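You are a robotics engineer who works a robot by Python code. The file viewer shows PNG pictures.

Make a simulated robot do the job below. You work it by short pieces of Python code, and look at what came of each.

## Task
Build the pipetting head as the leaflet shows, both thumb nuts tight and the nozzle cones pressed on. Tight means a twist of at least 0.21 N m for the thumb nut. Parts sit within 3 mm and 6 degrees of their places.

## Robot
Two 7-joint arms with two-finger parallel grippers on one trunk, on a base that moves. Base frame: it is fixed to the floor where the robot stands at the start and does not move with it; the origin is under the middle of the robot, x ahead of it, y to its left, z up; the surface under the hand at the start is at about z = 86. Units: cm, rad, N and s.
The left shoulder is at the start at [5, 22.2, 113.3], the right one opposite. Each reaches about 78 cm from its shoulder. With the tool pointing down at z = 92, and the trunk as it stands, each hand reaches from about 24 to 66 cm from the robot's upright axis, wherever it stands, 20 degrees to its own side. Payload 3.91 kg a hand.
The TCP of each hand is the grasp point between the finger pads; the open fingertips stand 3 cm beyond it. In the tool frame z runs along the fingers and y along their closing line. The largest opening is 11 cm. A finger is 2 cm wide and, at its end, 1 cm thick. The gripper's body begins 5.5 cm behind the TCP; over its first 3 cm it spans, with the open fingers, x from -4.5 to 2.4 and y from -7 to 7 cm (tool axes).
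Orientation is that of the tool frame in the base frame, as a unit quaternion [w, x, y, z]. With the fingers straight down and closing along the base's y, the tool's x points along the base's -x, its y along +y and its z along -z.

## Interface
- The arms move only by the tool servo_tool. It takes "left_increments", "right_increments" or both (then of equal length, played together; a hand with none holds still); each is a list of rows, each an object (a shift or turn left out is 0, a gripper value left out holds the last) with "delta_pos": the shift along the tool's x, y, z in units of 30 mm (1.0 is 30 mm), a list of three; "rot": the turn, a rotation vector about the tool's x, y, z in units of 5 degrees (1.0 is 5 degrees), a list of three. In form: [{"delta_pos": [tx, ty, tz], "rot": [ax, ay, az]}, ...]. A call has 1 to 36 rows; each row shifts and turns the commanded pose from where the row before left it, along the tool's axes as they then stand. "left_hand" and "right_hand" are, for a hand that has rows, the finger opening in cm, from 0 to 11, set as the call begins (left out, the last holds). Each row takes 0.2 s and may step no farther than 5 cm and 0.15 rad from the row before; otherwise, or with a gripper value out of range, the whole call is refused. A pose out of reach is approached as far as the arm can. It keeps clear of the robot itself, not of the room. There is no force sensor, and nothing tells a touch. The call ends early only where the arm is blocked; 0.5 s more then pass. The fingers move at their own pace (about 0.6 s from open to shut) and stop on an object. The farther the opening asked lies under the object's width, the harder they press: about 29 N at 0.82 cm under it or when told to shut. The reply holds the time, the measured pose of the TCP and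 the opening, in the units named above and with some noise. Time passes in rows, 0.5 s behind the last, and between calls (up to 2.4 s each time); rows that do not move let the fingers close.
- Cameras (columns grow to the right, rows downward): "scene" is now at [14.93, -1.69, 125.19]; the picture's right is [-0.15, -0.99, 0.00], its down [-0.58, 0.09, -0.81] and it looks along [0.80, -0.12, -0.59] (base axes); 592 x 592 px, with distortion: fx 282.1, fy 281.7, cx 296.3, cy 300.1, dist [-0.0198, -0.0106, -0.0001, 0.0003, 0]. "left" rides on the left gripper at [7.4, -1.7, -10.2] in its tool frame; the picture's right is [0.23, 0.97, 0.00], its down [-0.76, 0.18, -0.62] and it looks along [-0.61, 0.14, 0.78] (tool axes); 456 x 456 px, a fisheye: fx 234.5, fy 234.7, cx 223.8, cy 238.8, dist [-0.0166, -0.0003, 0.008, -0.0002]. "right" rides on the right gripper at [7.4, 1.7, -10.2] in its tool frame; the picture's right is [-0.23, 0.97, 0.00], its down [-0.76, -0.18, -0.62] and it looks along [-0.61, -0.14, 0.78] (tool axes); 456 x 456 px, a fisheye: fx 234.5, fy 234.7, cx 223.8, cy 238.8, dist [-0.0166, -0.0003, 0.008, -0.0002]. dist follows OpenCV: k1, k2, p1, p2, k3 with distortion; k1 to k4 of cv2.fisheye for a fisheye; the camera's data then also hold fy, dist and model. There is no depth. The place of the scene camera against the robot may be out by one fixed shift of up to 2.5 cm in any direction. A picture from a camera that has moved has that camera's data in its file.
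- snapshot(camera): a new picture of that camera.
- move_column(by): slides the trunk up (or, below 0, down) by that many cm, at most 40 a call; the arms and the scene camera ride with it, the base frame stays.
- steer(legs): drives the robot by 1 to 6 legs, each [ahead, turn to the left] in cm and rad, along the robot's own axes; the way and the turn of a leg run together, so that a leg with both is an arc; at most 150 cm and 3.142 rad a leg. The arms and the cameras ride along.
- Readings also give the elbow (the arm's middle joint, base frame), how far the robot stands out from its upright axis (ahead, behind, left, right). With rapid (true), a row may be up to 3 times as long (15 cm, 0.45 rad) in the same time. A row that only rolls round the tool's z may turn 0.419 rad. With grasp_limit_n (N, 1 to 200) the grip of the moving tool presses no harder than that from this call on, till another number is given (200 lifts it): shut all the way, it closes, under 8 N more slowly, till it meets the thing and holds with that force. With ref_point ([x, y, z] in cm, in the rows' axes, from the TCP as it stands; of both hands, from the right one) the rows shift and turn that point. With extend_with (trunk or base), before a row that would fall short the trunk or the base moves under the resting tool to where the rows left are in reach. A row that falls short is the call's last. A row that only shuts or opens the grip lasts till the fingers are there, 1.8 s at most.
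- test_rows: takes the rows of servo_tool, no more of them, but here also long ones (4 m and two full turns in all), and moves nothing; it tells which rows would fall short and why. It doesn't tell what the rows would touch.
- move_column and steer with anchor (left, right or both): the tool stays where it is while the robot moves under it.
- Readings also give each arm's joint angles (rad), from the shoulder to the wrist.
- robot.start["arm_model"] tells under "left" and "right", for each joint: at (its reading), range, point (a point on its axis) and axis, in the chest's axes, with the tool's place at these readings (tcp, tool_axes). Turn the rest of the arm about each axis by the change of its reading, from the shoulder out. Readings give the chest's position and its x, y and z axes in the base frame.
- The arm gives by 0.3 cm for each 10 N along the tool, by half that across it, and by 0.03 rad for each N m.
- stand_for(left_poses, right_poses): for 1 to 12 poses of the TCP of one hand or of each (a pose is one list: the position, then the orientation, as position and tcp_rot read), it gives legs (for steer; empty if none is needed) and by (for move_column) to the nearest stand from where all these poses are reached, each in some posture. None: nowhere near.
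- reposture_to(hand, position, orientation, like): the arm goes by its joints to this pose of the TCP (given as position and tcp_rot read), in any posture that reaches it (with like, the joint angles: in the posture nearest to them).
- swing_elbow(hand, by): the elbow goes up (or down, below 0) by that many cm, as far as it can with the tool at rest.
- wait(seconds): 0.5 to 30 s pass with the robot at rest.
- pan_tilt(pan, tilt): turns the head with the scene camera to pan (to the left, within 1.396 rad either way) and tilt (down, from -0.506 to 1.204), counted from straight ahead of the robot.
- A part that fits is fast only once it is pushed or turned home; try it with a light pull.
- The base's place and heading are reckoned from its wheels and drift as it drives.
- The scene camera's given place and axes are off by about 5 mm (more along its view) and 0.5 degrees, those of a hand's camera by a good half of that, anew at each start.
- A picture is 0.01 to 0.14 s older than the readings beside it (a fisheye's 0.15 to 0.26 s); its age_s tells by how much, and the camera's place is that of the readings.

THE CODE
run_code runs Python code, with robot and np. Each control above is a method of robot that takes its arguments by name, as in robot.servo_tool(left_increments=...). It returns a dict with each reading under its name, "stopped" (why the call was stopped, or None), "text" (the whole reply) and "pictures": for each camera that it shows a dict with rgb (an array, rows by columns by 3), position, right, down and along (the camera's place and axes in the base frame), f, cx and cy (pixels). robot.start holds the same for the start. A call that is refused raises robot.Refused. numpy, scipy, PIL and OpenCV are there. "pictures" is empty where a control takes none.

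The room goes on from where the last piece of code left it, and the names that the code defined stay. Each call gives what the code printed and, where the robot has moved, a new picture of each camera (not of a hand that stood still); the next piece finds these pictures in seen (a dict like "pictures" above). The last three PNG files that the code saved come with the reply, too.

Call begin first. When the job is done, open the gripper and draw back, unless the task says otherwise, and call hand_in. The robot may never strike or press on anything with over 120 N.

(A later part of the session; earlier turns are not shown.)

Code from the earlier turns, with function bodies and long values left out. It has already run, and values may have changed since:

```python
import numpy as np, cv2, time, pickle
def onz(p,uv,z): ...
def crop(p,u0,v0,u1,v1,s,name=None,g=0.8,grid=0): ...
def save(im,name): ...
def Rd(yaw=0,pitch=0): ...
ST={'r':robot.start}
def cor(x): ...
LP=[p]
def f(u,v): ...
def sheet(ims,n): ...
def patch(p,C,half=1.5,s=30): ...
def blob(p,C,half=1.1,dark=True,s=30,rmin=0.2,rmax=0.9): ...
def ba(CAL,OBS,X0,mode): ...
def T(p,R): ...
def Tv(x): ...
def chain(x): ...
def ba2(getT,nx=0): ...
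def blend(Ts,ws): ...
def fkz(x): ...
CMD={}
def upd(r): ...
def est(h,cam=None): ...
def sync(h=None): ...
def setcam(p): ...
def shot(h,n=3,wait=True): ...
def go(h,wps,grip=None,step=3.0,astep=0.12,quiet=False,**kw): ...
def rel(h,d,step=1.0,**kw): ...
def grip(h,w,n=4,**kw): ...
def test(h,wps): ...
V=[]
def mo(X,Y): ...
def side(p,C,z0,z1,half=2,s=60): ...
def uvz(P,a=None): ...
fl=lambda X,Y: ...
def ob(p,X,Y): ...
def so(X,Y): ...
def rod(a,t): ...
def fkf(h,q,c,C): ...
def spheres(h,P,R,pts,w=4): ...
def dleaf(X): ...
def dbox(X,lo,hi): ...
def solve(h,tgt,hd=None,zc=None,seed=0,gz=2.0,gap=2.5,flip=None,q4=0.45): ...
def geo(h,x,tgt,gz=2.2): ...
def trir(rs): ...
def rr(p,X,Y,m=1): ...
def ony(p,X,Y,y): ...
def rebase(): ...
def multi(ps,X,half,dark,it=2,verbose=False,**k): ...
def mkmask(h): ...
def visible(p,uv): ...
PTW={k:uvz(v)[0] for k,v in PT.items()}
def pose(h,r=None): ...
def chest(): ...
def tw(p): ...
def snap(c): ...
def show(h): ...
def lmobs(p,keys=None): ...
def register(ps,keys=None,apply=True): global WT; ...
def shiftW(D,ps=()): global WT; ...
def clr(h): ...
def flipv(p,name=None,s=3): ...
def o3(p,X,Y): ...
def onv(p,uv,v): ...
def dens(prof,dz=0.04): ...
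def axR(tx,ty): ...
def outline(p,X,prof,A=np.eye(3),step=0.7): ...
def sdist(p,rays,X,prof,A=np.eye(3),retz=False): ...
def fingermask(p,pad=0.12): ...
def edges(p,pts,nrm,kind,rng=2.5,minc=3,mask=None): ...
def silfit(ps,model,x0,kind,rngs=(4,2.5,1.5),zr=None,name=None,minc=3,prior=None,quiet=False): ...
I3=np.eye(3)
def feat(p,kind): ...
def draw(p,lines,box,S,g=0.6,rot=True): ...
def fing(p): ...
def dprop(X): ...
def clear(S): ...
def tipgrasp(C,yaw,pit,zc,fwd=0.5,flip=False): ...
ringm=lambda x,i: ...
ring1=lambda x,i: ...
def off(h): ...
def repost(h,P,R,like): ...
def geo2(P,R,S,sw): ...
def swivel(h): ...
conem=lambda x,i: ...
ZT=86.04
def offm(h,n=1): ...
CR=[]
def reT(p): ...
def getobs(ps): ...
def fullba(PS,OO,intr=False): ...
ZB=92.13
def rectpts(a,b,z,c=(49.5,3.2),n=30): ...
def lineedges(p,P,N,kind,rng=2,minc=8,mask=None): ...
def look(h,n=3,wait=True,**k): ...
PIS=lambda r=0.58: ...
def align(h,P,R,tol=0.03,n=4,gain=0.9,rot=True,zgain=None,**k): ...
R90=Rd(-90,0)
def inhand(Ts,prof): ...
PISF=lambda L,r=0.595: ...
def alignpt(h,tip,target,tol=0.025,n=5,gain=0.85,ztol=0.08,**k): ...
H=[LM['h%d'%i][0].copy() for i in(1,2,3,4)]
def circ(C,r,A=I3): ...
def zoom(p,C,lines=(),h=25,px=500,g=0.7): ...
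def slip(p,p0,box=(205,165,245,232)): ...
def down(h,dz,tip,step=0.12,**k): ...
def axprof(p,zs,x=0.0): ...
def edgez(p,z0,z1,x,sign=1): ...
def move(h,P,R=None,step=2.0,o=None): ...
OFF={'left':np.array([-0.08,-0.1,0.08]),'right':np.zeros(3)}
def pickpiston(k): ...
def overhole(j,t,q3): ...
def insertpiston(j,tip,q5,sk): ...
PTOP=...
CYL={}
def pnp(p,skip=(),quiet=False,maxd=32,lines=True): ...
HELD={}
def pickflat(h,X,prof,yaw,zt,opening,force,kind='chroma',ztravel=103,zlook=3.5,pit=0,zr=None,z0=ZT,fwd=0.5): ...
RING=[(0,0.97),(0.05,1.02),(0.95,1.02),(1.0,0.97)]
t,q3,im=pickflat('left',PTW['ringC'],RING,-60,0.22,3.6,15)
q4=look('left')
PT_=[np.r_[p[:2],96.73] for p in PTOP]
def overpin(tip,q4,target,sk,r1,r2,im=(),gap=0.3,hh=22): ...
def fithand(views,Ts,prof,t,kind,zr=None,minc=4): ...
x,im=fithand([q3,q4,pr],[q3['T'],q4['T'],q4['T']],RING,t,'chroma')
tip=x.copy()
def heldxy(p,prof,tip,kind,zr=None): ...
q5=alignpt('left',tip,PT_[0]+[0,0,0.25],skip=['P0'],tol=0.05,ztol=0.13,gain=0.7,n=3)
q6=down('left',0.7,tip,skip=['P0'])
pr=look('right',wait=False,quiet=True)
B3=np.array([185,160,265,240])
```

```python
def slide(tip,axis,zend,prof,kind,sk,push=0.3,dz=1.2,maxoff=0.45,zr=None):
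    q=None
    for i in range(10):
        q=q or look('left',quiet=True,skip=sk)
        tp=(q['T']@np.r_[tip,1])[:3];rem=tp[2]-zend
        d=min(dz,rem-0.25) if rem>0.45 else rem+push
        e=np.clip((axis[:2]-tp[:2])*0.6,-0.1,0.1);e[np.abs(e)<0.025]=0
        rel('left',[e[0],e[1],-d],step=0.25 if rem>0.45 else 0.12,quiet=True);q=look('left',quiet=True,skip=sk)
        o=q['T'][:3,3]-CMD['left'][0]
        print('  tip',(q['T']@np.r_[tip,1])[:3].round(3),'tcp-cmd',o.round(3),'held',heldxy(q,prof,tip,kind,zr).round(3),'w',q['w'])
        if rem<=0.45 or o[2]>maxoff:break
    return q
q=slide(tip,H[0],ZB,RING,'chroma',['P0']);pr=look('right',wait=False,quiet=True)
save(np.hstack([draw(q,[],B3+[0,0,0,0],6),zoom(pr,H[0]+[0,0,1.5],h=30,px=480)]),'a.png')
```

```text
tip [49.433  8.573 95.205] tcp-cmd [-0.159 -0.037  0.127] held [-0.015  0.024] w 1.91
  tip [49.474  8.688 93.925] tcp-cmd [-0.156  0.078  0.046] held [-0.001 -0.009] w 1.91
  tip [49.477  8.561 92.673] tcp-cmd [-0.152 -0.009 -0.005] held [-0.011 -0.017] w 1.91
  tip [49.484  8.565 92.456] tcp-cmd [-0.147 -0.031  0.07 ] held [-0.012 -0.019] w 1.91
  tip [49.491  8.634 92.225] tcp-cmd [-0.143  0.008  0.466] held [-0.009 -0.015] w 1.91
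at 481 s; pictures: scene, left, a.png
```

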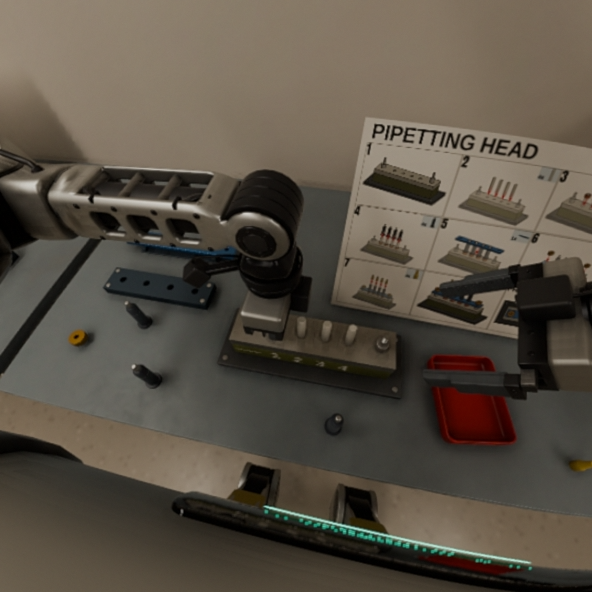

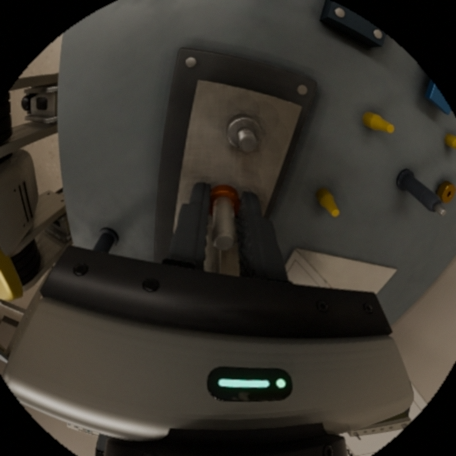

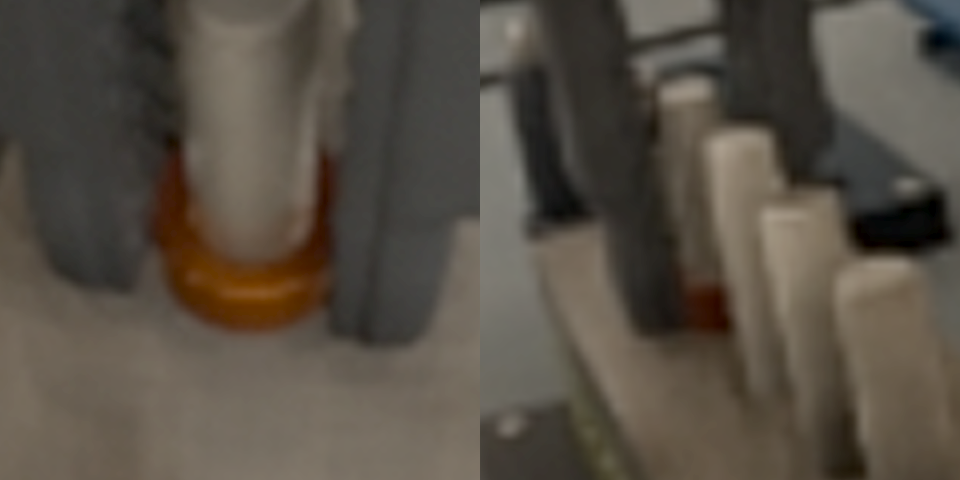

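```python
def release(q,opening=3.4,up=6.5):
    rel('left',[0,0,max(0,q['T'][2,3]-CMD['left'][0][2]-0.1)],step=0.2,quiet=True)
    grip('left',opening,n=4);HELD['left']=None
    rel('left',[0,0,up],step=1.0,quiet=True)
def checkring(j):
    q=look('left',quiet=True);pr=look('right',wait=False,quiet=True)
    x,im=silfit([q,pr],lambda x,i:(x[:3],RING,I3),H[j],'chroma',rngs=(2,1.2),name='ret',minc=5);save(sheet(im,2),'b.png')
def ringto(j,t,q3):
    rel('left',[0,0,104-CMD['left'][0][2]],step=2.0,quiet=True)
    go('left',[([52,16,104],Rd(-75,0)),(np.r_[PT_[j][:2],104],R90),(np.r_[PT_[j][:2],101.4]-OFF['left'],R90)],step=2.5,quiet=True)
    HELD['left']=(t,RING)
    q4=look('left');pr=look('right',wait=False)
    tip,im=fithand([q3,q4,pr],[q3['T'],q4['T'],q4['T']],RING,t,'chroma')
    q5=overpin(tip,q4,PT_[j],['P%d'%j],0.97,0.48,im,gap=0.28)
    return tip,q5
release(q);checkring(0)
OFF['left']=np.array([-0.1,0.0,0.05])
t,q3,im=pickflat('left',PTW['ringA'],RING,-10,0.22,3.6,15);show('left')
tip,q5=ringto(1,t,q3)
```

```text
width 3.39
fit [49.491  8.583 92.211] n [80, 24] med 0.012
  pick e [-0.178  0.221 -3.518] part [74.589 28.005]
  pick e [-0.243 -0.059 -0.073] part [74.566 28.051]
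  pick e [-0.16   0.026  0.016] part [74.582 28.025]
  pick e [-0.04  -0.045 -0.08 ] part [74.61  27.957]
  foot in tool [ 0.038 -0.047  3.3  ]
width 2.0
left [74.34 28.22 91.41] ypr [-10.3  -0.1  -0.1] w 2.0 q [1.246, 0.653, -1.347, 1.068, 1.337, -1.466, 0.227] elb [ 47.  38. 114.] zc 121.34
 pnp left ['s1', 's3', 'P0', 'P1', 'P2', 'P3'] 38 d [-0.064  0.071 -0.021] sd [0.015 0.011 0.024] med 0.27 tcp [ 49.287   4.93  101.418]
 pnp right ['s2', 's4', 'P3'] 53 d [-0.01  -0.063 -0.002] sd [0.019 0.021 0.043] med 0.31 tcp [ 47.662 -13.094 104.154]
fit [0.033 0.021 3.366] n [71, 69, 64] med 0.019
  e [-0.04  -0.053 -0.422] tilt [0.02 0.21] pnp d [-0.02  0.03  0.1 ]
  e [-0.039 -0.07  -0.122] tilt [0.04 0.14] pnp d [0.01 0.06 0.03]
  e [-0.03  -0.078 -0.018] tilt [0.06 0.15] pnp d [-0.03  0.06 -0.02]
  e [-0.054  0.038 -0.036] tilt [0.04 0.19] pnp d [-0.03  0.04 -0.02]
  e [0.051 0.051 0.08 ] tilt [0.07 0.14] pnp d [-0.04  0.06 -0.02]
  e [-0.029 -0.08  -0.01 ] tilt [0.1  0.15] pnp d [-0.03  0.05  0.01]
at 511 s; pictures: scene, left, b.png, a.png
```

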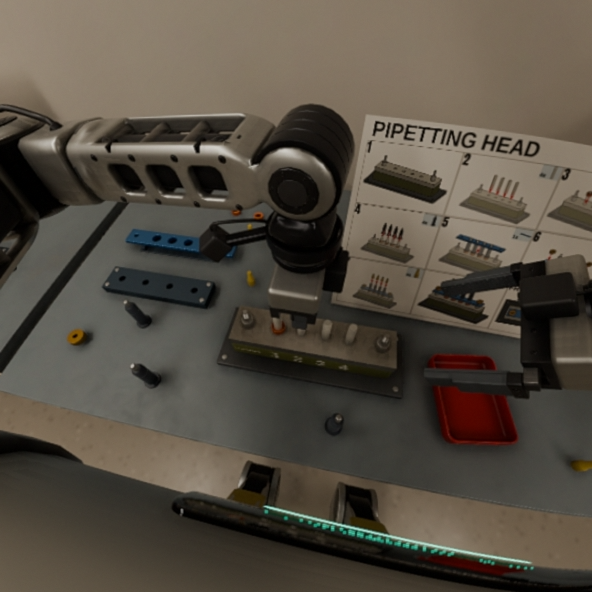

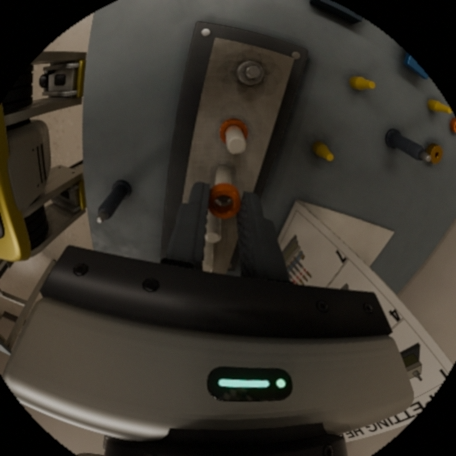

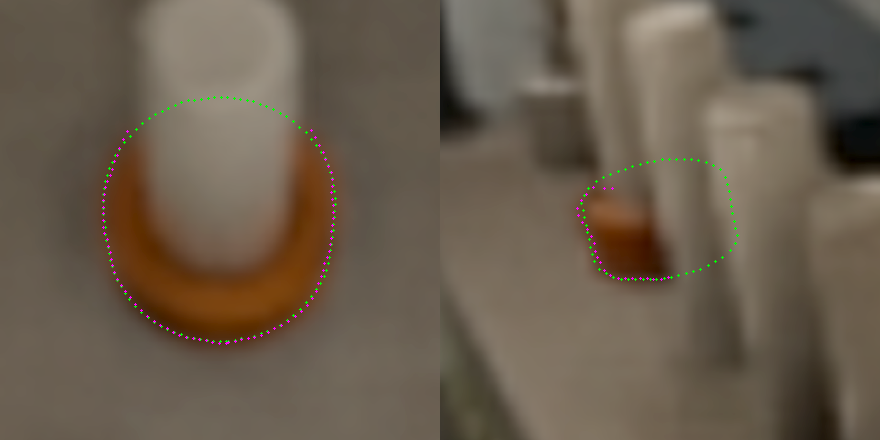

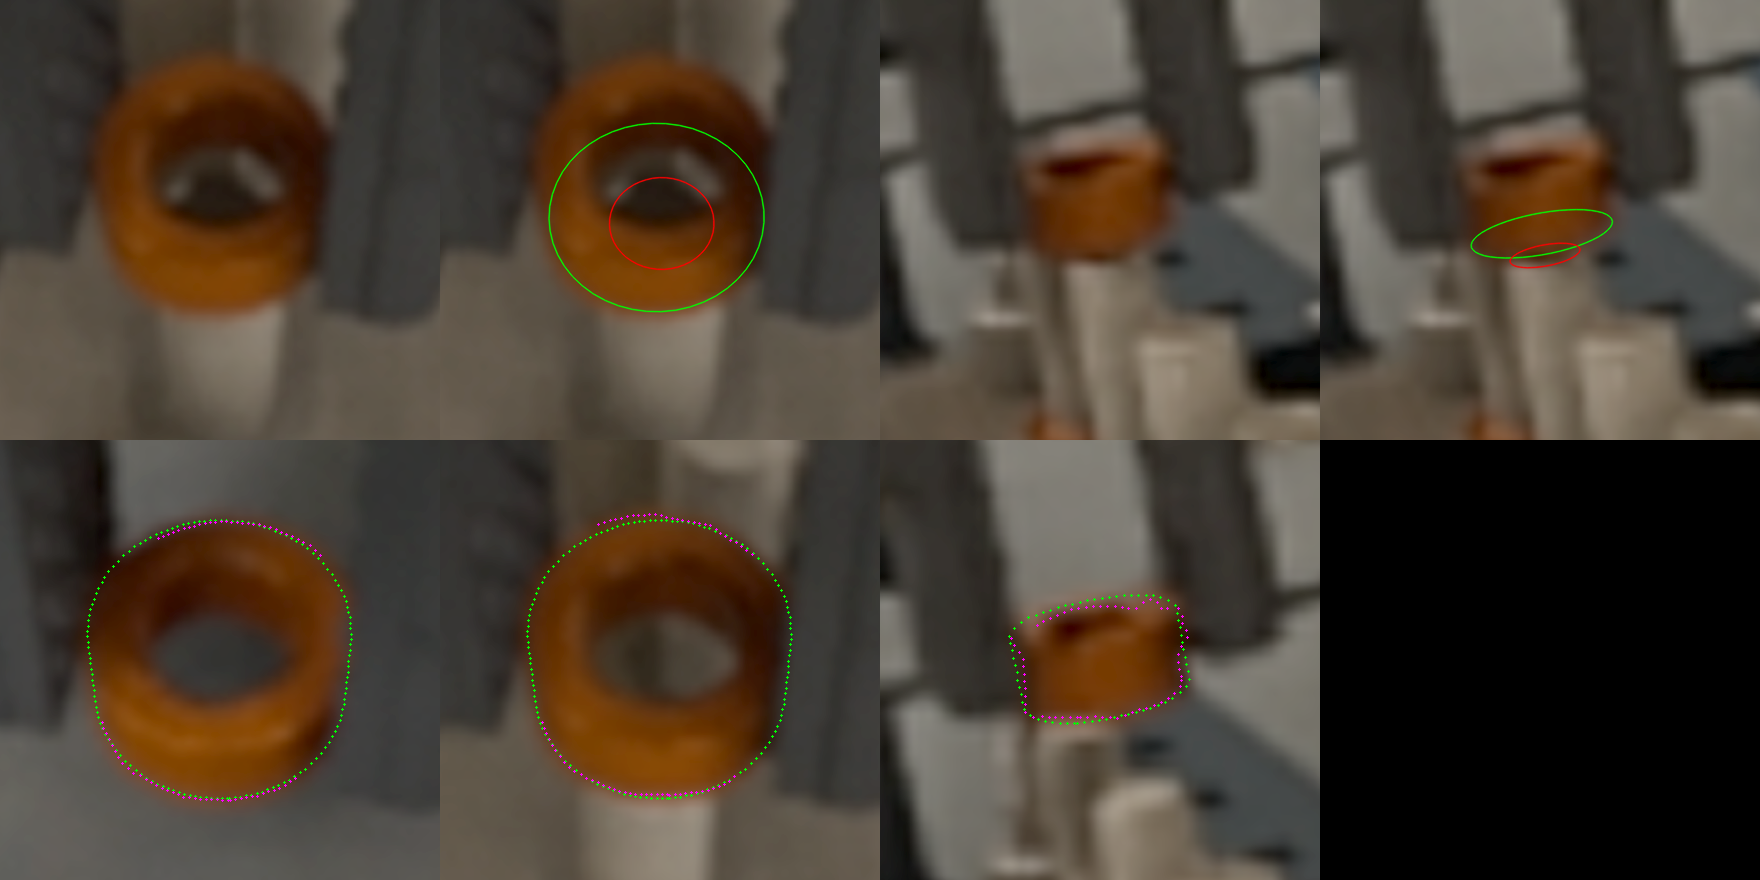

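```python
def enter(q5,tip,target,prof,kind,sk,depth=0.45,zr=None):
    e=target-(q5['T']@np.r_[tip,1])[:3];h0=heldxy(q5,prof,tip,kind,zr);o0=q5['T'][2,3]-CMD['left'][0][2]
    rel('left',[e[0]*0.45,e[1]*0.45,-0.06],quiet=True)
    q=down('left',-e[2]+depth-0.06,tip,skip=sk);z=(q['T']@np.r_[tip,1])[2];dh=heldxy(q,prof,tip,kind,zr)-h0;print('  shift in hand',dh.round(3))
    if z>target[2]-depth+0.25 or abs(dh[0])>0.09:
        print('NOT IN');return False,q
    return True,q
ok,q=enter(q5,tip,PT_[1],RING,'chroma',['P1'])
if ok:
    q=slide(tip,H[1],ZB+0.05,RING,'chroma',['P1'],push=0.25)
    if (q['T']@np.r_[tip,1])[2]<ZB+0.25: release(q);checkring(1)
```

```text
tip [49.436  5.006 96.373] tcp-cmd [-0.187  0.003  0.183] tilt [0.09 0.18] w 2.0
  shift in hand [ 0. -0.]
  tip [49.538  4.91  95.197] tcp-cmd [-0.118 -0.09   0.208] held [0.023 0.035] w 2.0
  tip [49.494  5.017 93.959] tcp-cmd [-0.165 -0.041  0.17 ] held [0.033 0.022] w 2.0
  tip [49.566  5.054 92.752] tcp-cmd [-0.093 -0.008  0.163] held [0.037 0.018] w 2.0
  tip [49.562  5.034 92.411] tcp-cmd [-0.061  0.008  0.144] held [0.029 0.017] w 2.0
  tip [49.47   5.026 92.122] tcp-cmd [-0.125  0.005  0.335] held [0.03 0.01] w 2.0
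width 3.42
fit [49.495  5.037 92.192] n [81, 24] med 0.014
at 526 s; pictures: scene, left, b.png
```

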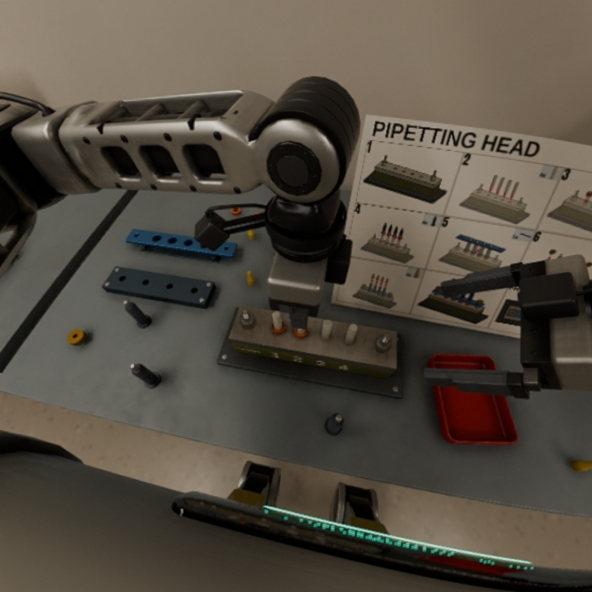

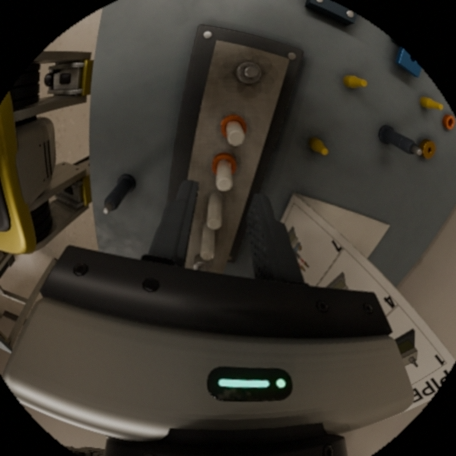

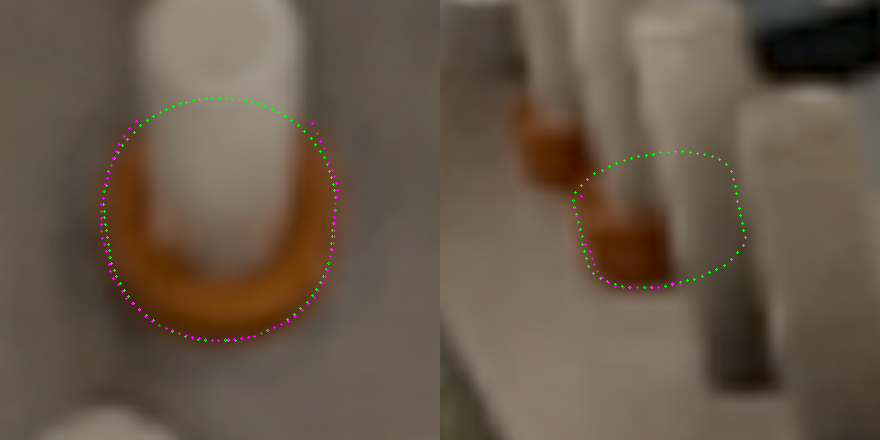

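```python
def putdown(h,P,R,zlift=2.5,opening=3.6,slow=False):
    go(h,[(np.r_[CMD[h][0][:2],ST['zc']+zlift],None),(np.r_[P[:2],ST['zc']+zlift],R),(np.r_[P[:2],ST['zc']+0.8],R)],step=1.0,quiet=True)
    q=shot(h);dz=q['T'][2,3]-ST['zest'];rel(h,[0,0,-(0.5*dz+0.4)-0.02],step=0.2,quiet=True)
    if slow:grip(h,ST['r'][h+'_grip_width']+0.4,n=3,grasp_limit_n=6)
    grip(h,opening,n=4,grasp_limit_n=15);rel(h,[0,0,5],step=0.9,quiet=True)
OFF['left']=np.array([-0.1,0.1,0.1])
for k,dest in(('ringB',[73.8,28]),('ringD',[73.8,34.5])):
    X=PTW[k]+[-0.25,0,0]
    t,q3,im=pickflat('left',X,RING,0,0.2,3.6,15,pit=12,fwd=0.75,ztravel=98 if k=='ringD' else 103);show('left')
    putdown('left',tipgrasp(dest,0,12,86.25,0.75)[0],Rd(0,12))
    q=look('left',quiet=True);x=silfit([q],lambda x,i:(np.r_[x[:2],ZT],RING,I3),dest,'chroma');PTW[k]=np.r_[x,ZT]
flipv(q,'a.png');
```

```text
pick e [-0.029  0.415 -3.352] part [79.656 20.677]
  pick e [-0.149 -0.079 -0.112] part [79.67  20.679]
  pick e [ 0.078 -0.098 -0.165] part [79.636 20.624]
  pick e [ 0.039  0.045 -0.028] part [79.685 20.658]
  foot in tool [0.273 0.056 3.388]
width 1.94
left [79.15 20.68 91.41] ypr [ -0.3 -11.8   0. ] w 1.94 q [1.229, 0.485, -1.323, 1.025, 1.166, -1.304, 0.536] elb [ 50.  33. 113.] zc 121.74
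width 3.55
fit [73.776 27.867] n [116] med 0.017
  pick e [ 0.325  0.383 -3.659] part [80.626 26.496]
  pick e [-0.136 -0.194  0.065] part [80.506 26.362]
  pick e [-0.107 -0.055  0.16 ] part [80.509 26.39 ]
  pick e [ 0.034 -0.057  0.045] part [80.528 26.441]
  foot in tool [ 0.256 -0.053  3.315]
width 2.0
left [79.96 26.48 91.48] ypr [ -0.3 -11.8   0. ] w 2.0 q [1.23, 0.548, -1.3, 0.934, 1.21, -1.276, 0.379] elb [ 49.  35. 114.] zc 121.92
width 3.6
fit [73.706 34.221] n [117] med 0.018
at 569 s; pictures: scene, left, a.png
```

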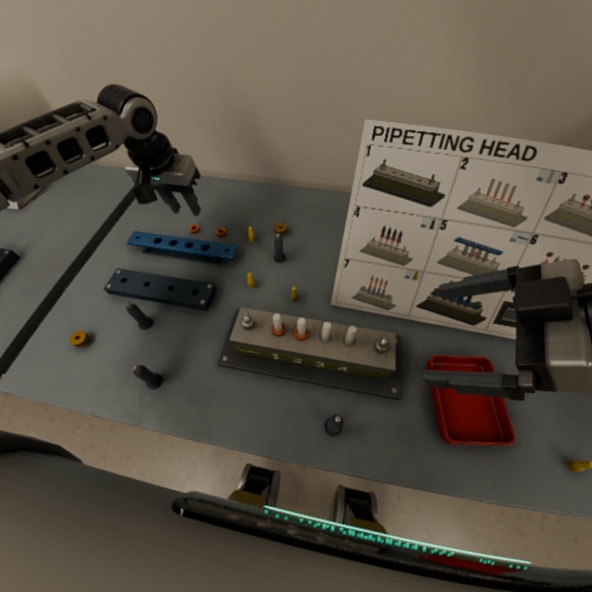

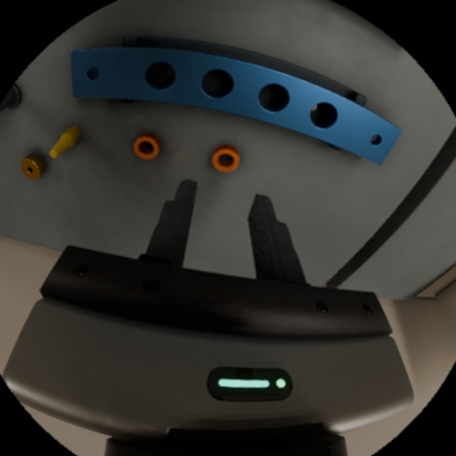

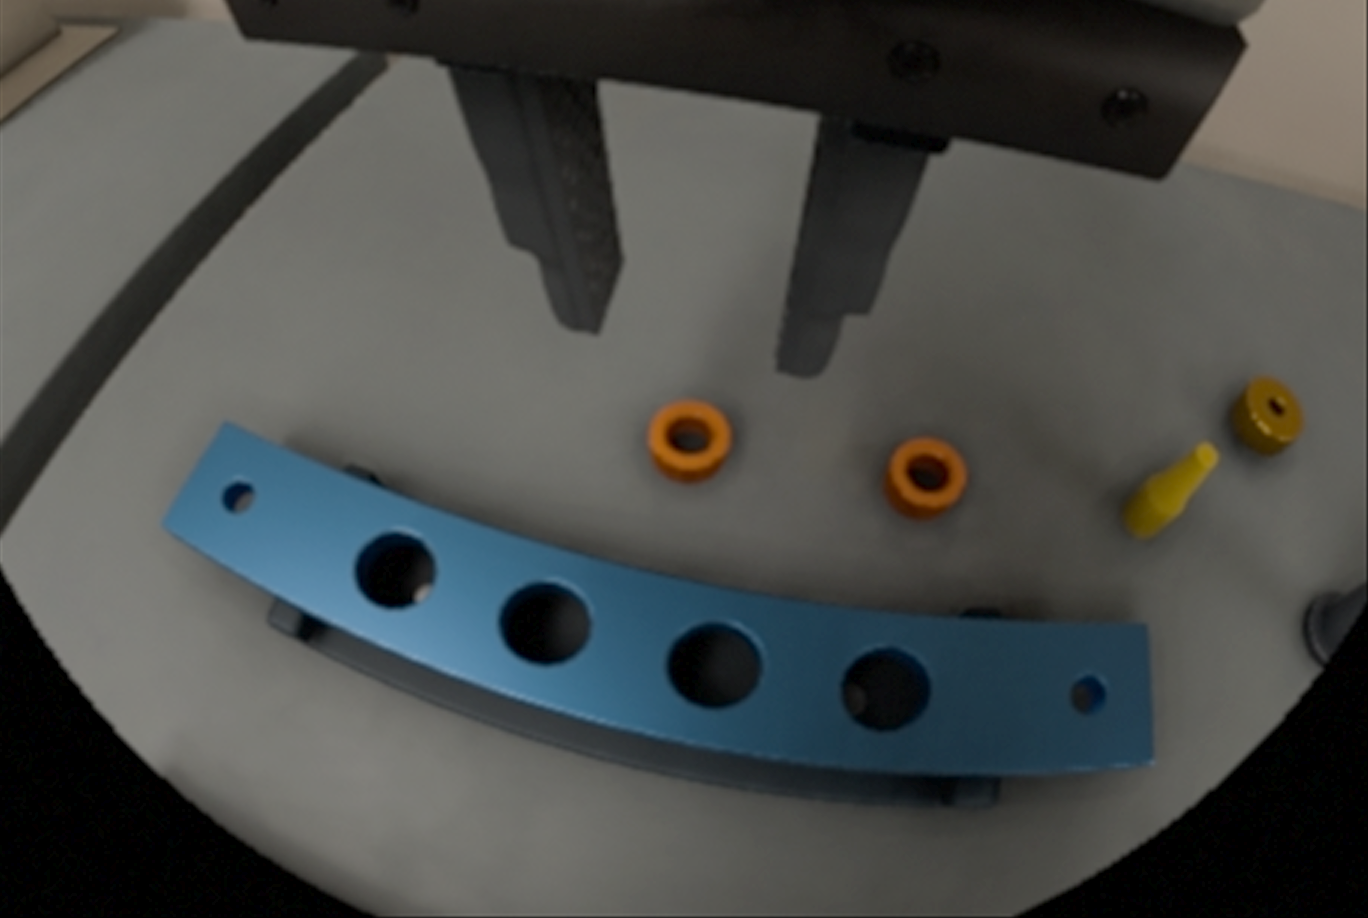

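```python
PLV=[q]
OFF['left']=np.array([-0.1,-0.05,0.1])
t,q3,im=pickflat('left',PTW['ringD'],RING,0,0.18,3.6,15,ztravel=95);PLV.append(q3)
tip,q5=ringto(2,t,q3)
```

```text
pick e [ 0.189  0.326 -3.61 ] part [73.678 34.339]
  pick e [-0.044 -0.086 -0.069] part [73.717 34.32 ]
  pick e [-0.078  0.007  0.025] part [73.682 34.32 ]
  pick e [-0.075  0.018  0.019] part [73.676 34.371]
  foot in tool [0.068 0.009 3.162]
width 1.99
 pnp left ['s3', 'P0', 'P1', 'P2', 'P3'] 44 d [-0.066  0.038 -0.082] sd [0.012 0.013 0.022] med 0.35 tcp [ 49.27    1.354 101.537]
 pnp right ['s2', 's4', 'P3'] 47 d [-0.055 -0.044 -0.044] sd [0.02  0.021 0.044] med 0.37 tcp [ 47.666 -13.094 104.152]
fit [0.037 0.025 3.344] n [70, 69, 74] med 0.024
  e [ 0.006 -0.053 -0.475] tilt [-0.14 -0.01] pnp d [-0.06  0.06  0.01]
  e [ 0.03  -0.046 -0.096] tilt [-0.12  0.01] pnp d [-0.06  0.04 -0.07]
  e [-0.006  0.06  -0.112] tilt [-0.14  0.01] pnp d [-0.07  0.03  0.02]
  e [ 0.018 -0.043  0.04 ] tilt [-0.2 -0. ] pnp d [-0.    0.04 -0.02]
  e [-0.081 -0.063  0.055] tilt [-0.13  0.03] pnp d [-0.06  0.02 -0.06]
  e [ 0.017 -0.045  0.042] tilt [-0.19  0.  ] pnp d [-0.01  0.05 -0.04]
at 593 s; pictures: scene, left, a.png
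```

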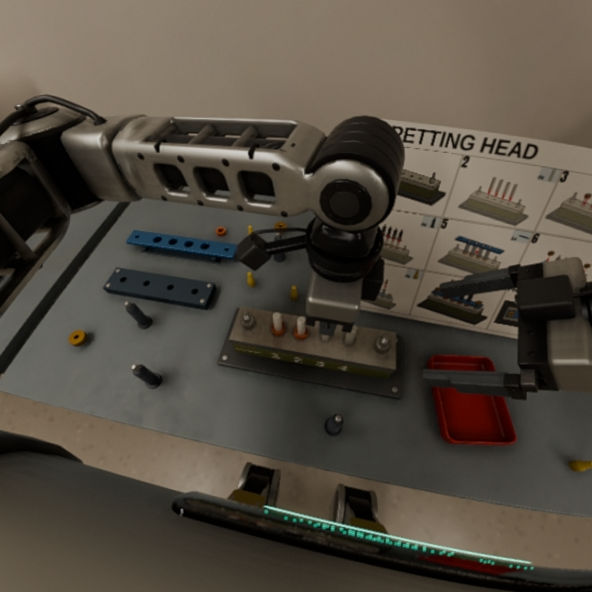

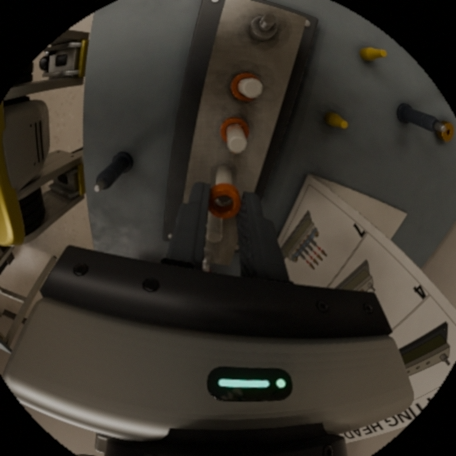

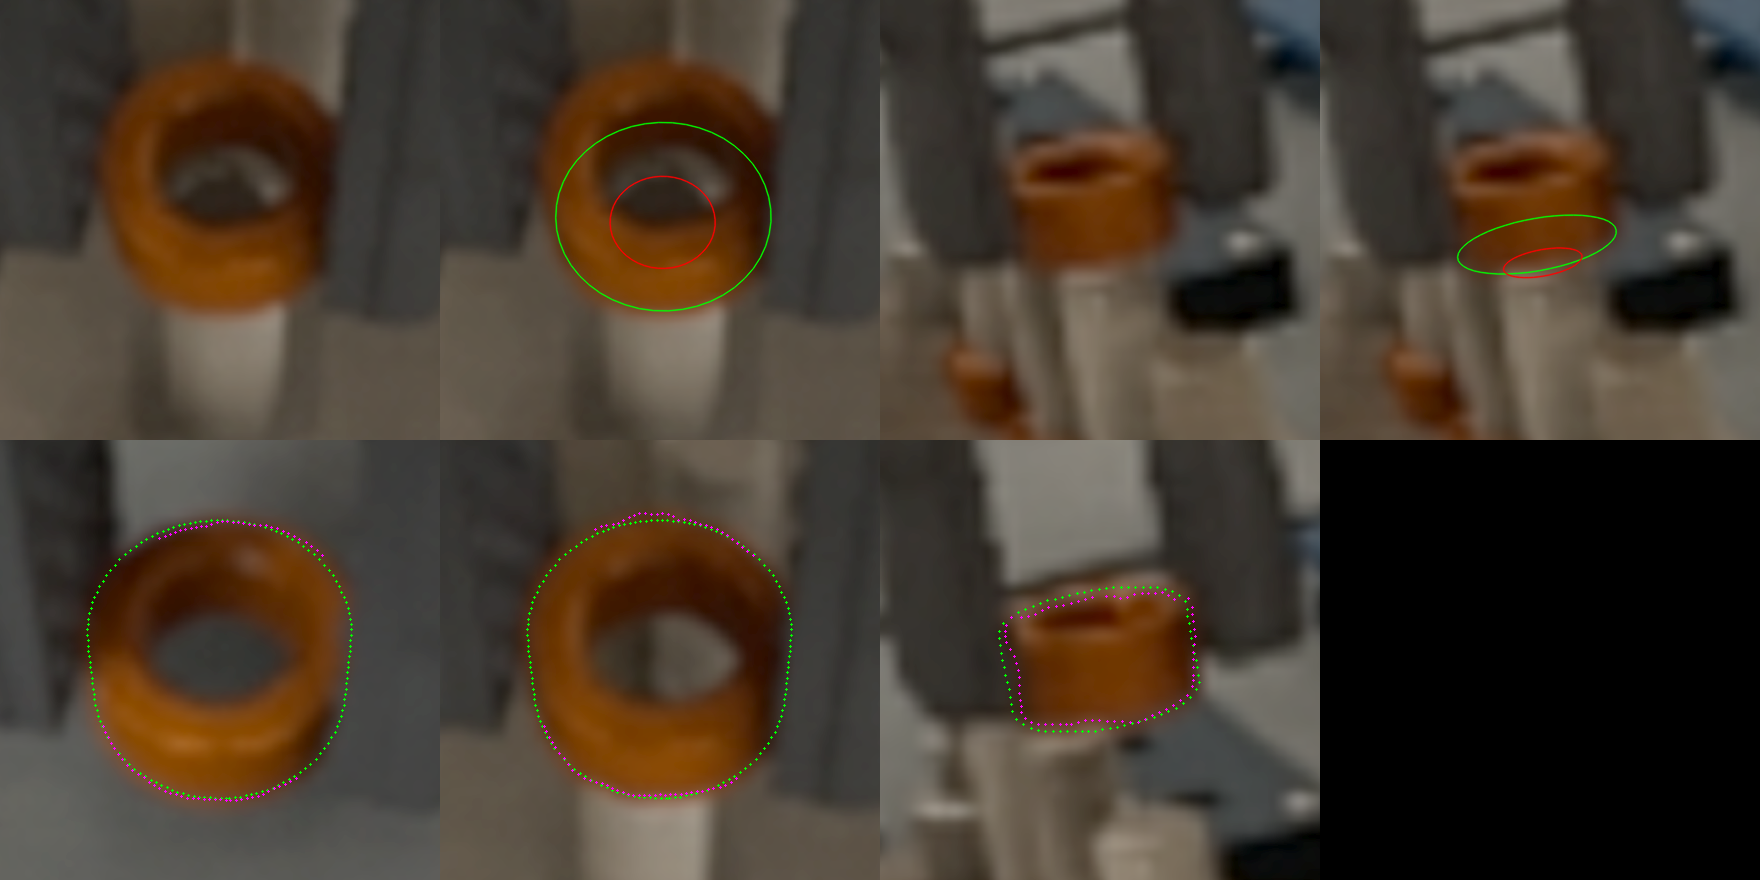

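```python
def ringin(j,q5,tip):
    ok,q=enter(q5,tip,PT_[j],RING,'chroma',['P%d'%j])
    if ok:
        q=slide(tip,H[j],ZB+0.05,RING,'chroma',['P%d'%j],push=0.25)
        if (q['T']@np.r_[tip,1])[2]<ZB+0.25: release(q);checkring(j);return True
    return False
if ringin(2,q5,tip):
    t,q3,im=pickflat('left',PTW['ringB'],RING,0,0.12,3.6,15);PLV.append(q3)
    tip,q5=ringto(3,t,q3)
```

```text
tip [49.353  1.365 96.285] tcp-cmd [-0.388  0.065  0.262] tilt [-0.11  0.02] w 1.99
  shift in hand [-0.003 -0.01 ]
  tip [49.456  1.296 95.037] tcp-cmd [-0.371  0.     0.214] held [0.029 0.027] w 1.99
  tip [49.568  1.325 93.993] tcp-cmd [-0.286 -0.032  0.369] held [0.039 0.011] w 1.99
  tip [49.542  1.412 92.724] tcp-cmd [-0.269  0.016  0.301] held [0.051 0.02 ] w 1.99
  tip [49.432  1.428 92.423] tcp-cmd [-0.356  0.03   0.294] held [0.05  0.009] w 1.99
  tip [49.451  1.325 92.132] tcp-cmd [-0.386 -0.064  0.496] held [ 0.044 -0.005] w 1.99
width 3.38
fit [49.5    1.357 92.179] n [80, 29] med 0.017
  pick e [ 0.038  0.068 -3.623] part [73.788 27.863]
  pick e [0.072 0.061 0.094] part [73.803 27.877]
  pick e [-0.051  0.028 -0.011] part [73.789 27.848]
  foot in tool [0.029 0.031 3.131]
width 1.94
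 pnp left ['P0', 'P1', 'P2', 'P3'] 39 d [-0.029  0.019  0.025] sd [0.012 0.012 0.027] med 0.34 tcp [ 49.265  -2.064 101.545]
 pnp right ['s2', 's4', 'P3'] 49 d [-0.045 -0.081 -0.057] sd [0.019 0.021 0.044] med 0.33 tcp [ 47.665 -13.108 104.152]
fit [0.046 0.019 3.257] n [65, 66, 66] med 0.018
  e [-0.01   0.089 -0.406] tilt [-0.1  -0.17] pnp d [-0.09  0.   -0.03]
  e [ 0.011 -0.032 -0.1  ] tilt [-0.09 -0.2 ] pnp d [-0.07  0.06  0.02]
at 631 s; pictures: scene, left, b.png, a.png
```

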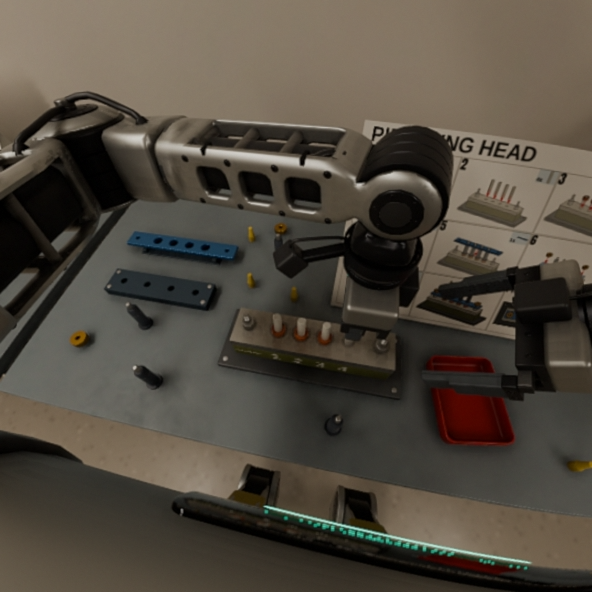

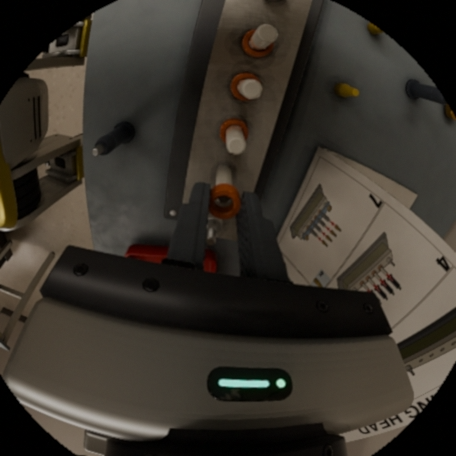

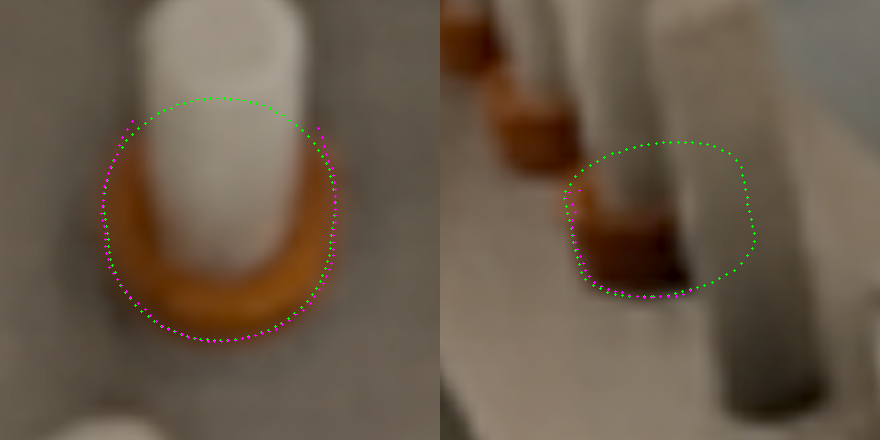

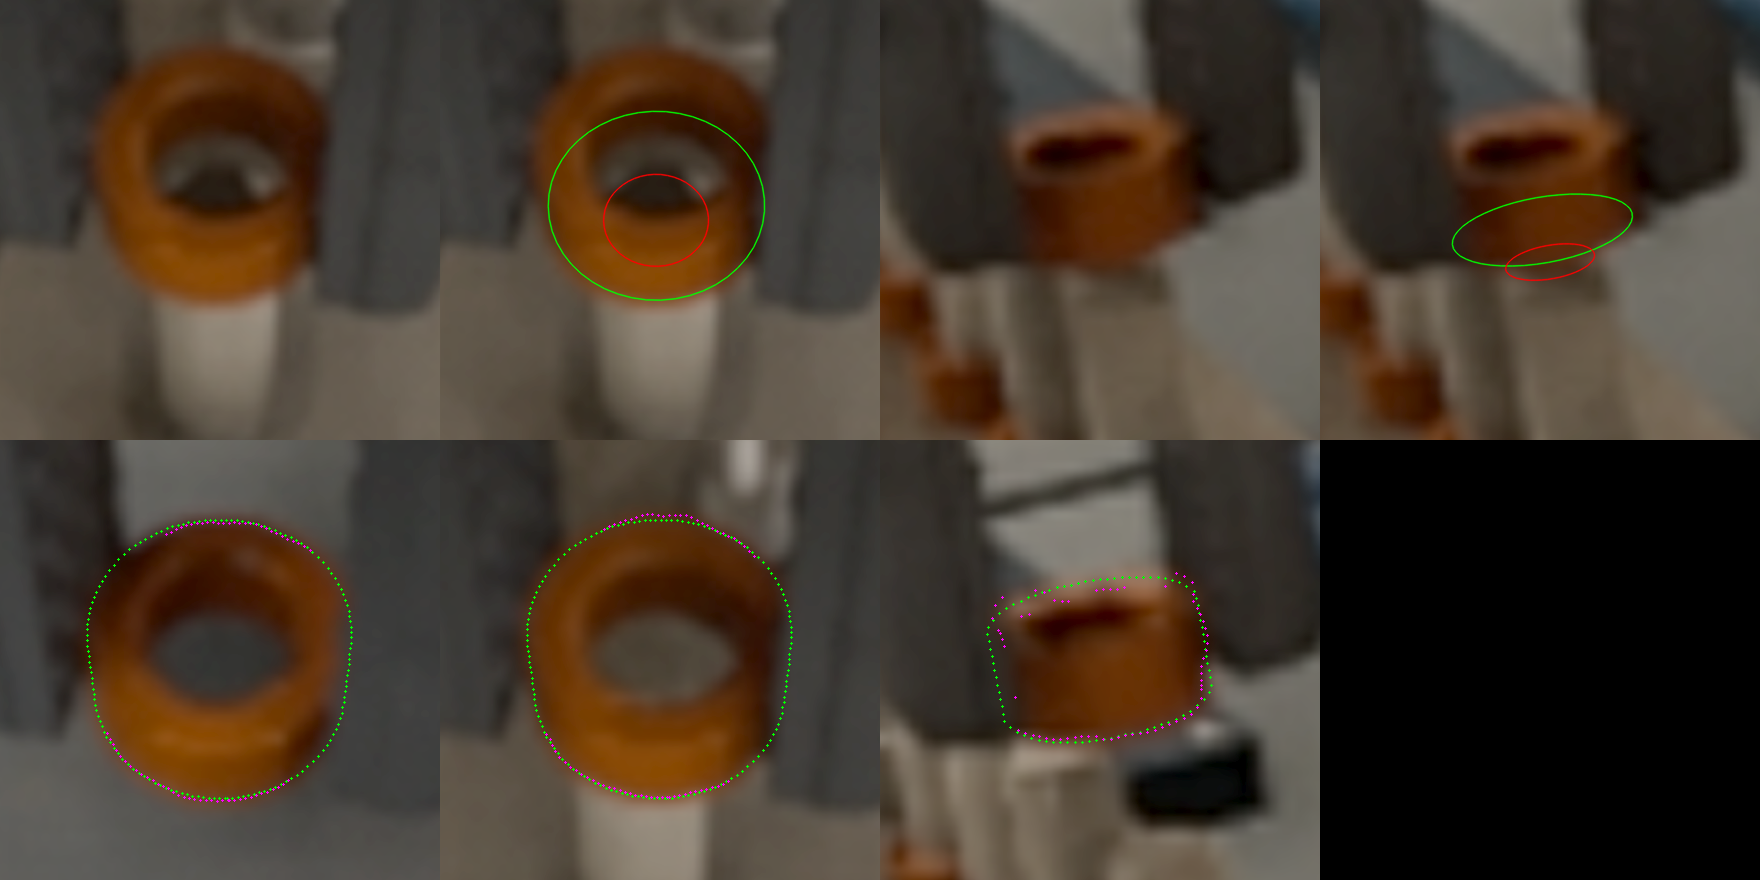

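```python
if ringin(3,q5,tip):
    PV=[]
    for w in [([50,3.2,104],Rd(-45,0)),([51,3.2,104],Rd(0,0)),([49.5,6,104],Rd(-90,0))]:
        go('left',[w],quiet=True);PV.append(look('left'))
    pr=look('right',wait=False)
    for j in range(4):
        x=silfit(PV+[pr],lambda x,i:(x[:3],PIS(0.595),I3),PT_[j],'any',zr=(-1.5,0),minc=3,rngs=(2,1.5));PT_[j]=np.r_[x[:2],96.73];CYL['P%d'%j]=(PT_[j],PIS(0.595),(-2,0),'bright')
        silfit(PV,lambda x,i:(x[:3],RING,I3),H[j],'chroma',rngs=(2,1.2),minc=5)
    BV=[]
    for w in [([50,25,104],Rd(-60,0)),([52,34,102],Rd(10,0)),([50,34,98.5],Rd(-60,0))]:
        go('left',[w],quiet=True);BV.append(look('left'))
    save(np.hstack([side(p,PTW['barB'][:2]+[-0.1,0.05],85,94.5,1.8,90) for p in BV+[V[0],CR[14]]]),'a.png')
```

```text
tip [49.416 -2.163 96.305] tcp-cmd [-0.403  0.012  0.304] tilt [-0.07 -0.24] w 1.94
  shift in hand [ 0.002 -0.007]
  tip [49.53  -2.14  95.058] tcp-cmd [-0.346  0.061  0.256] held [0.052 0.026] w 1.94
  tip [49.567 -2.273 93.879] tcp-cmd [-0.307 -0.022  0.278] held [0.066 0.052] w 1.94
  tip [49.419 -2.244 92.679] tcp-cmd [-0.415 -0.027  0.278] held [0.031 0.023] w 1.98
  tip [49.432 -2.231 92.46 ] tcp-cmd [-0.454 -0.012  0.308] held [0.016 0.007] w 1.98
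  tip [49.543 -2.146 92.151] tcp-cmd [-0.382  0.075  0.529] held [-0.014 -0.041] w 1.94
width 3.45
fit [49.549 -2.265 92.166] n [80, 64] med 0.023
 pnp left ['s1', 'P0', 'P1', 'P2'] 63 d [-0.039  0.036 -0.059] sd [0.017 0.015 0.021] med 0.28 tcp [ 49.746   3.218 104.264]
 pnp left ['s1', 's2', 'P0', 'P1', 'P2', 'P3'] 60 d [ 0.007  0.072 -0.031] sd [0.016 0.013 0.018] med 0.24 tcp [ 50.723   3.265 104.19 ]
 pnp left ['s1', 's3', 'P0', 'P1', 'P2', 'P3'] 45 d [-0.03   0.058 -0.006] sd [0.019 0.014 0.023] med 0.34 tcp [ 49.183   6.001 104.228]
 pnp right ['s2', 's4', 'P3'] 52 d [-0.032 -0.071 -0.025] sd [0.019 0.021 0.042] med 0.36 tcp [ 47.659 -13.105 104.165]
fit [49.453  8.647 96.726] n [45, 47, 47, 34] med 0.018
fit [49.458  8.625 92.328] n [55, 67, 73] med 0.020
fit [49.46   5.031 96.742] n [48, 48, 50, 38] med 0.013
fit [49.466  5.054 92.267] n [65, 65, 72] med 0.013
fit [49.444  1.382 96.724] n [33, 48, 50, 46] med 0.022
fit [49.477  1.384 92.288] n [66, 68, 69] med 0.019
fit [49.515 -2.203 96.764] n [20, 45, 49, 52] med 0.014
fit [49.541 -2.253 92.261] n [39, 67, 40] med 0.022
 pnp left ['s1', 's3', 'r1', 'r2'] 13 d [ 0.021  0.059 -0.091] sd [0.029 0.026 0.033] med 0.47 tcp [ 49.934  25.083 104.288]
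 pnp left ['s1', 's3', 'r1', 'r2', 'r3'] 14 d [ 0.065  0.092 -0.019] sd [0.024 0.029 0.022] med 0.41 tcp [ 51.871  34.226 102.386]
 pnp left ['s1', 'r1', 'r2'] 0 d [ 0.039 -0.004 -0.1  ] sd [0.023 0.023 0.031] med 0.42 tcp [49.853 34.146 98.683]
at 664 s; pictures: scene, left, b.png, a.png
```

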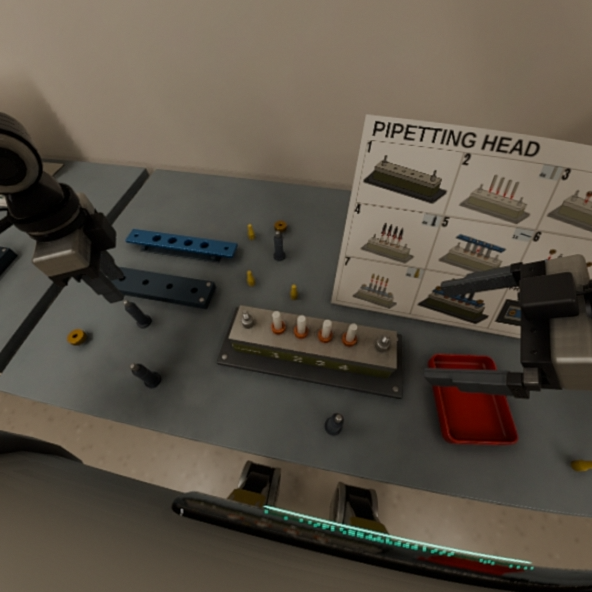

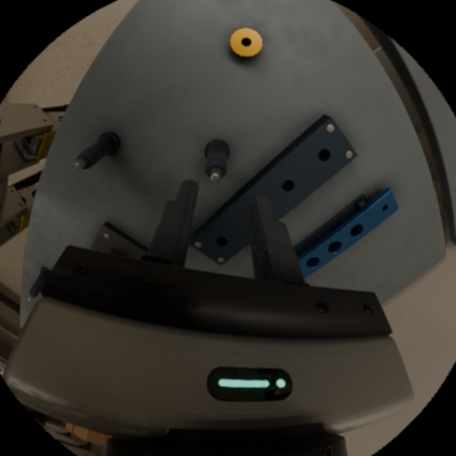

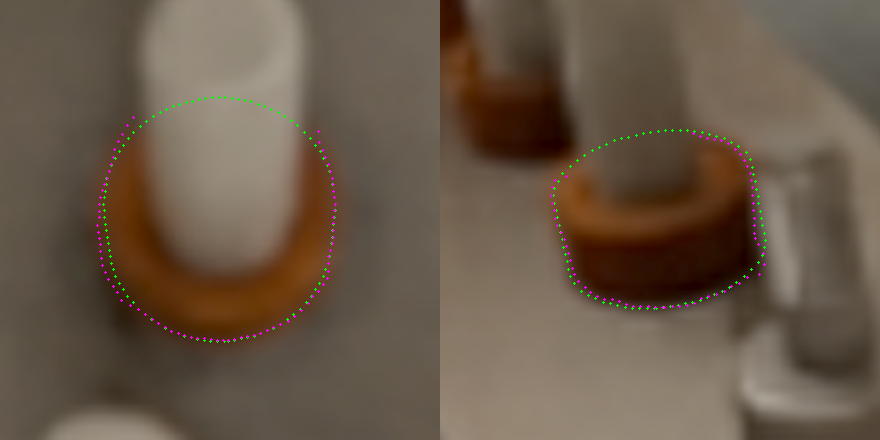

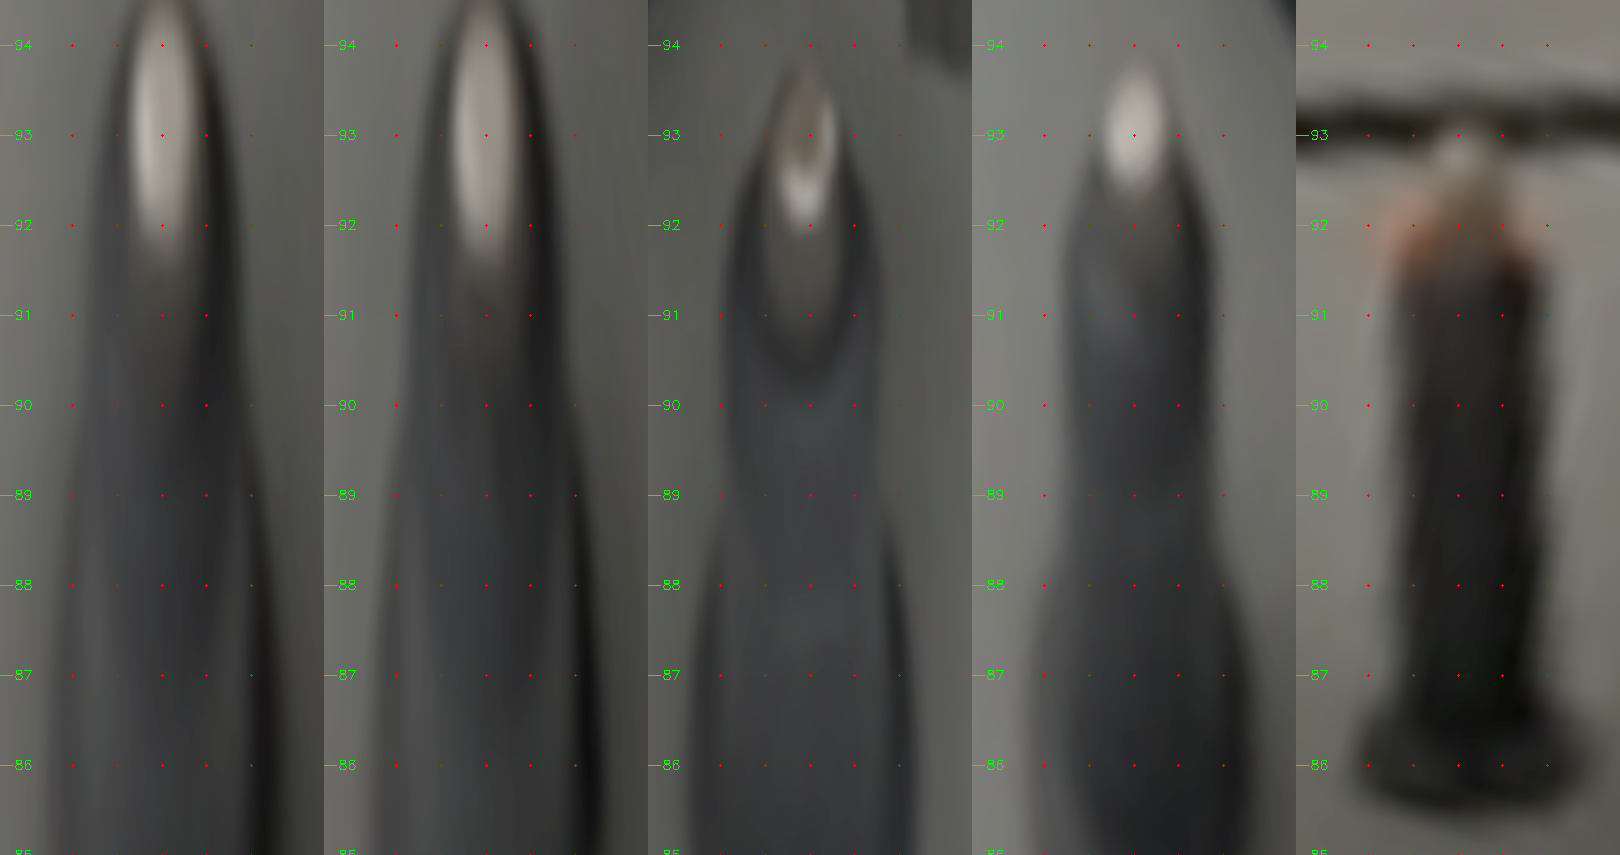

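```python
def BARP(rf=1.22,hf=0.45,rb=0.84,hb=5.45,rn=0.42,hn=7.0): return [(0,rf),(hf,rf),(hf+0.001,rb),(hb-0.08,rb),(hb,rb-0.08),(hb+0.001,rn),(hn-0.1,rn),(hn,rn-0.1)]
print(onz(CR[14],(1235-912,945-870),93),onz(CR[1],(604-456,29),93))
vs=[CR[i] for i in(0,1,7,10,11,14)]+[pr]
x,im=silfit(vs,lambda x,i:(np.r_[x[:2],ZT],BARP(*x[2:]),I3),[38.3,-2.9,1.22,0.45,0.84,5.45,0.42,7.0],'any',rngs=(4,2.5,1.5),name='ret',minc=4)
save(sheet(im,4),'a.png');PTW['barC']=np.r_[x[:2],ZT];xb=x
```

```text
[[38.827 -3.128 93.   ]] [[38.887 -1.344 93.   ]]
fit [38.237 -1.93   1.31   0.335  0.869  5.365  0.498  6.48 ] n [112, 131, 127, 132, 129, 158, 176] med 0.016
at 664 s; pictures: a.png
```

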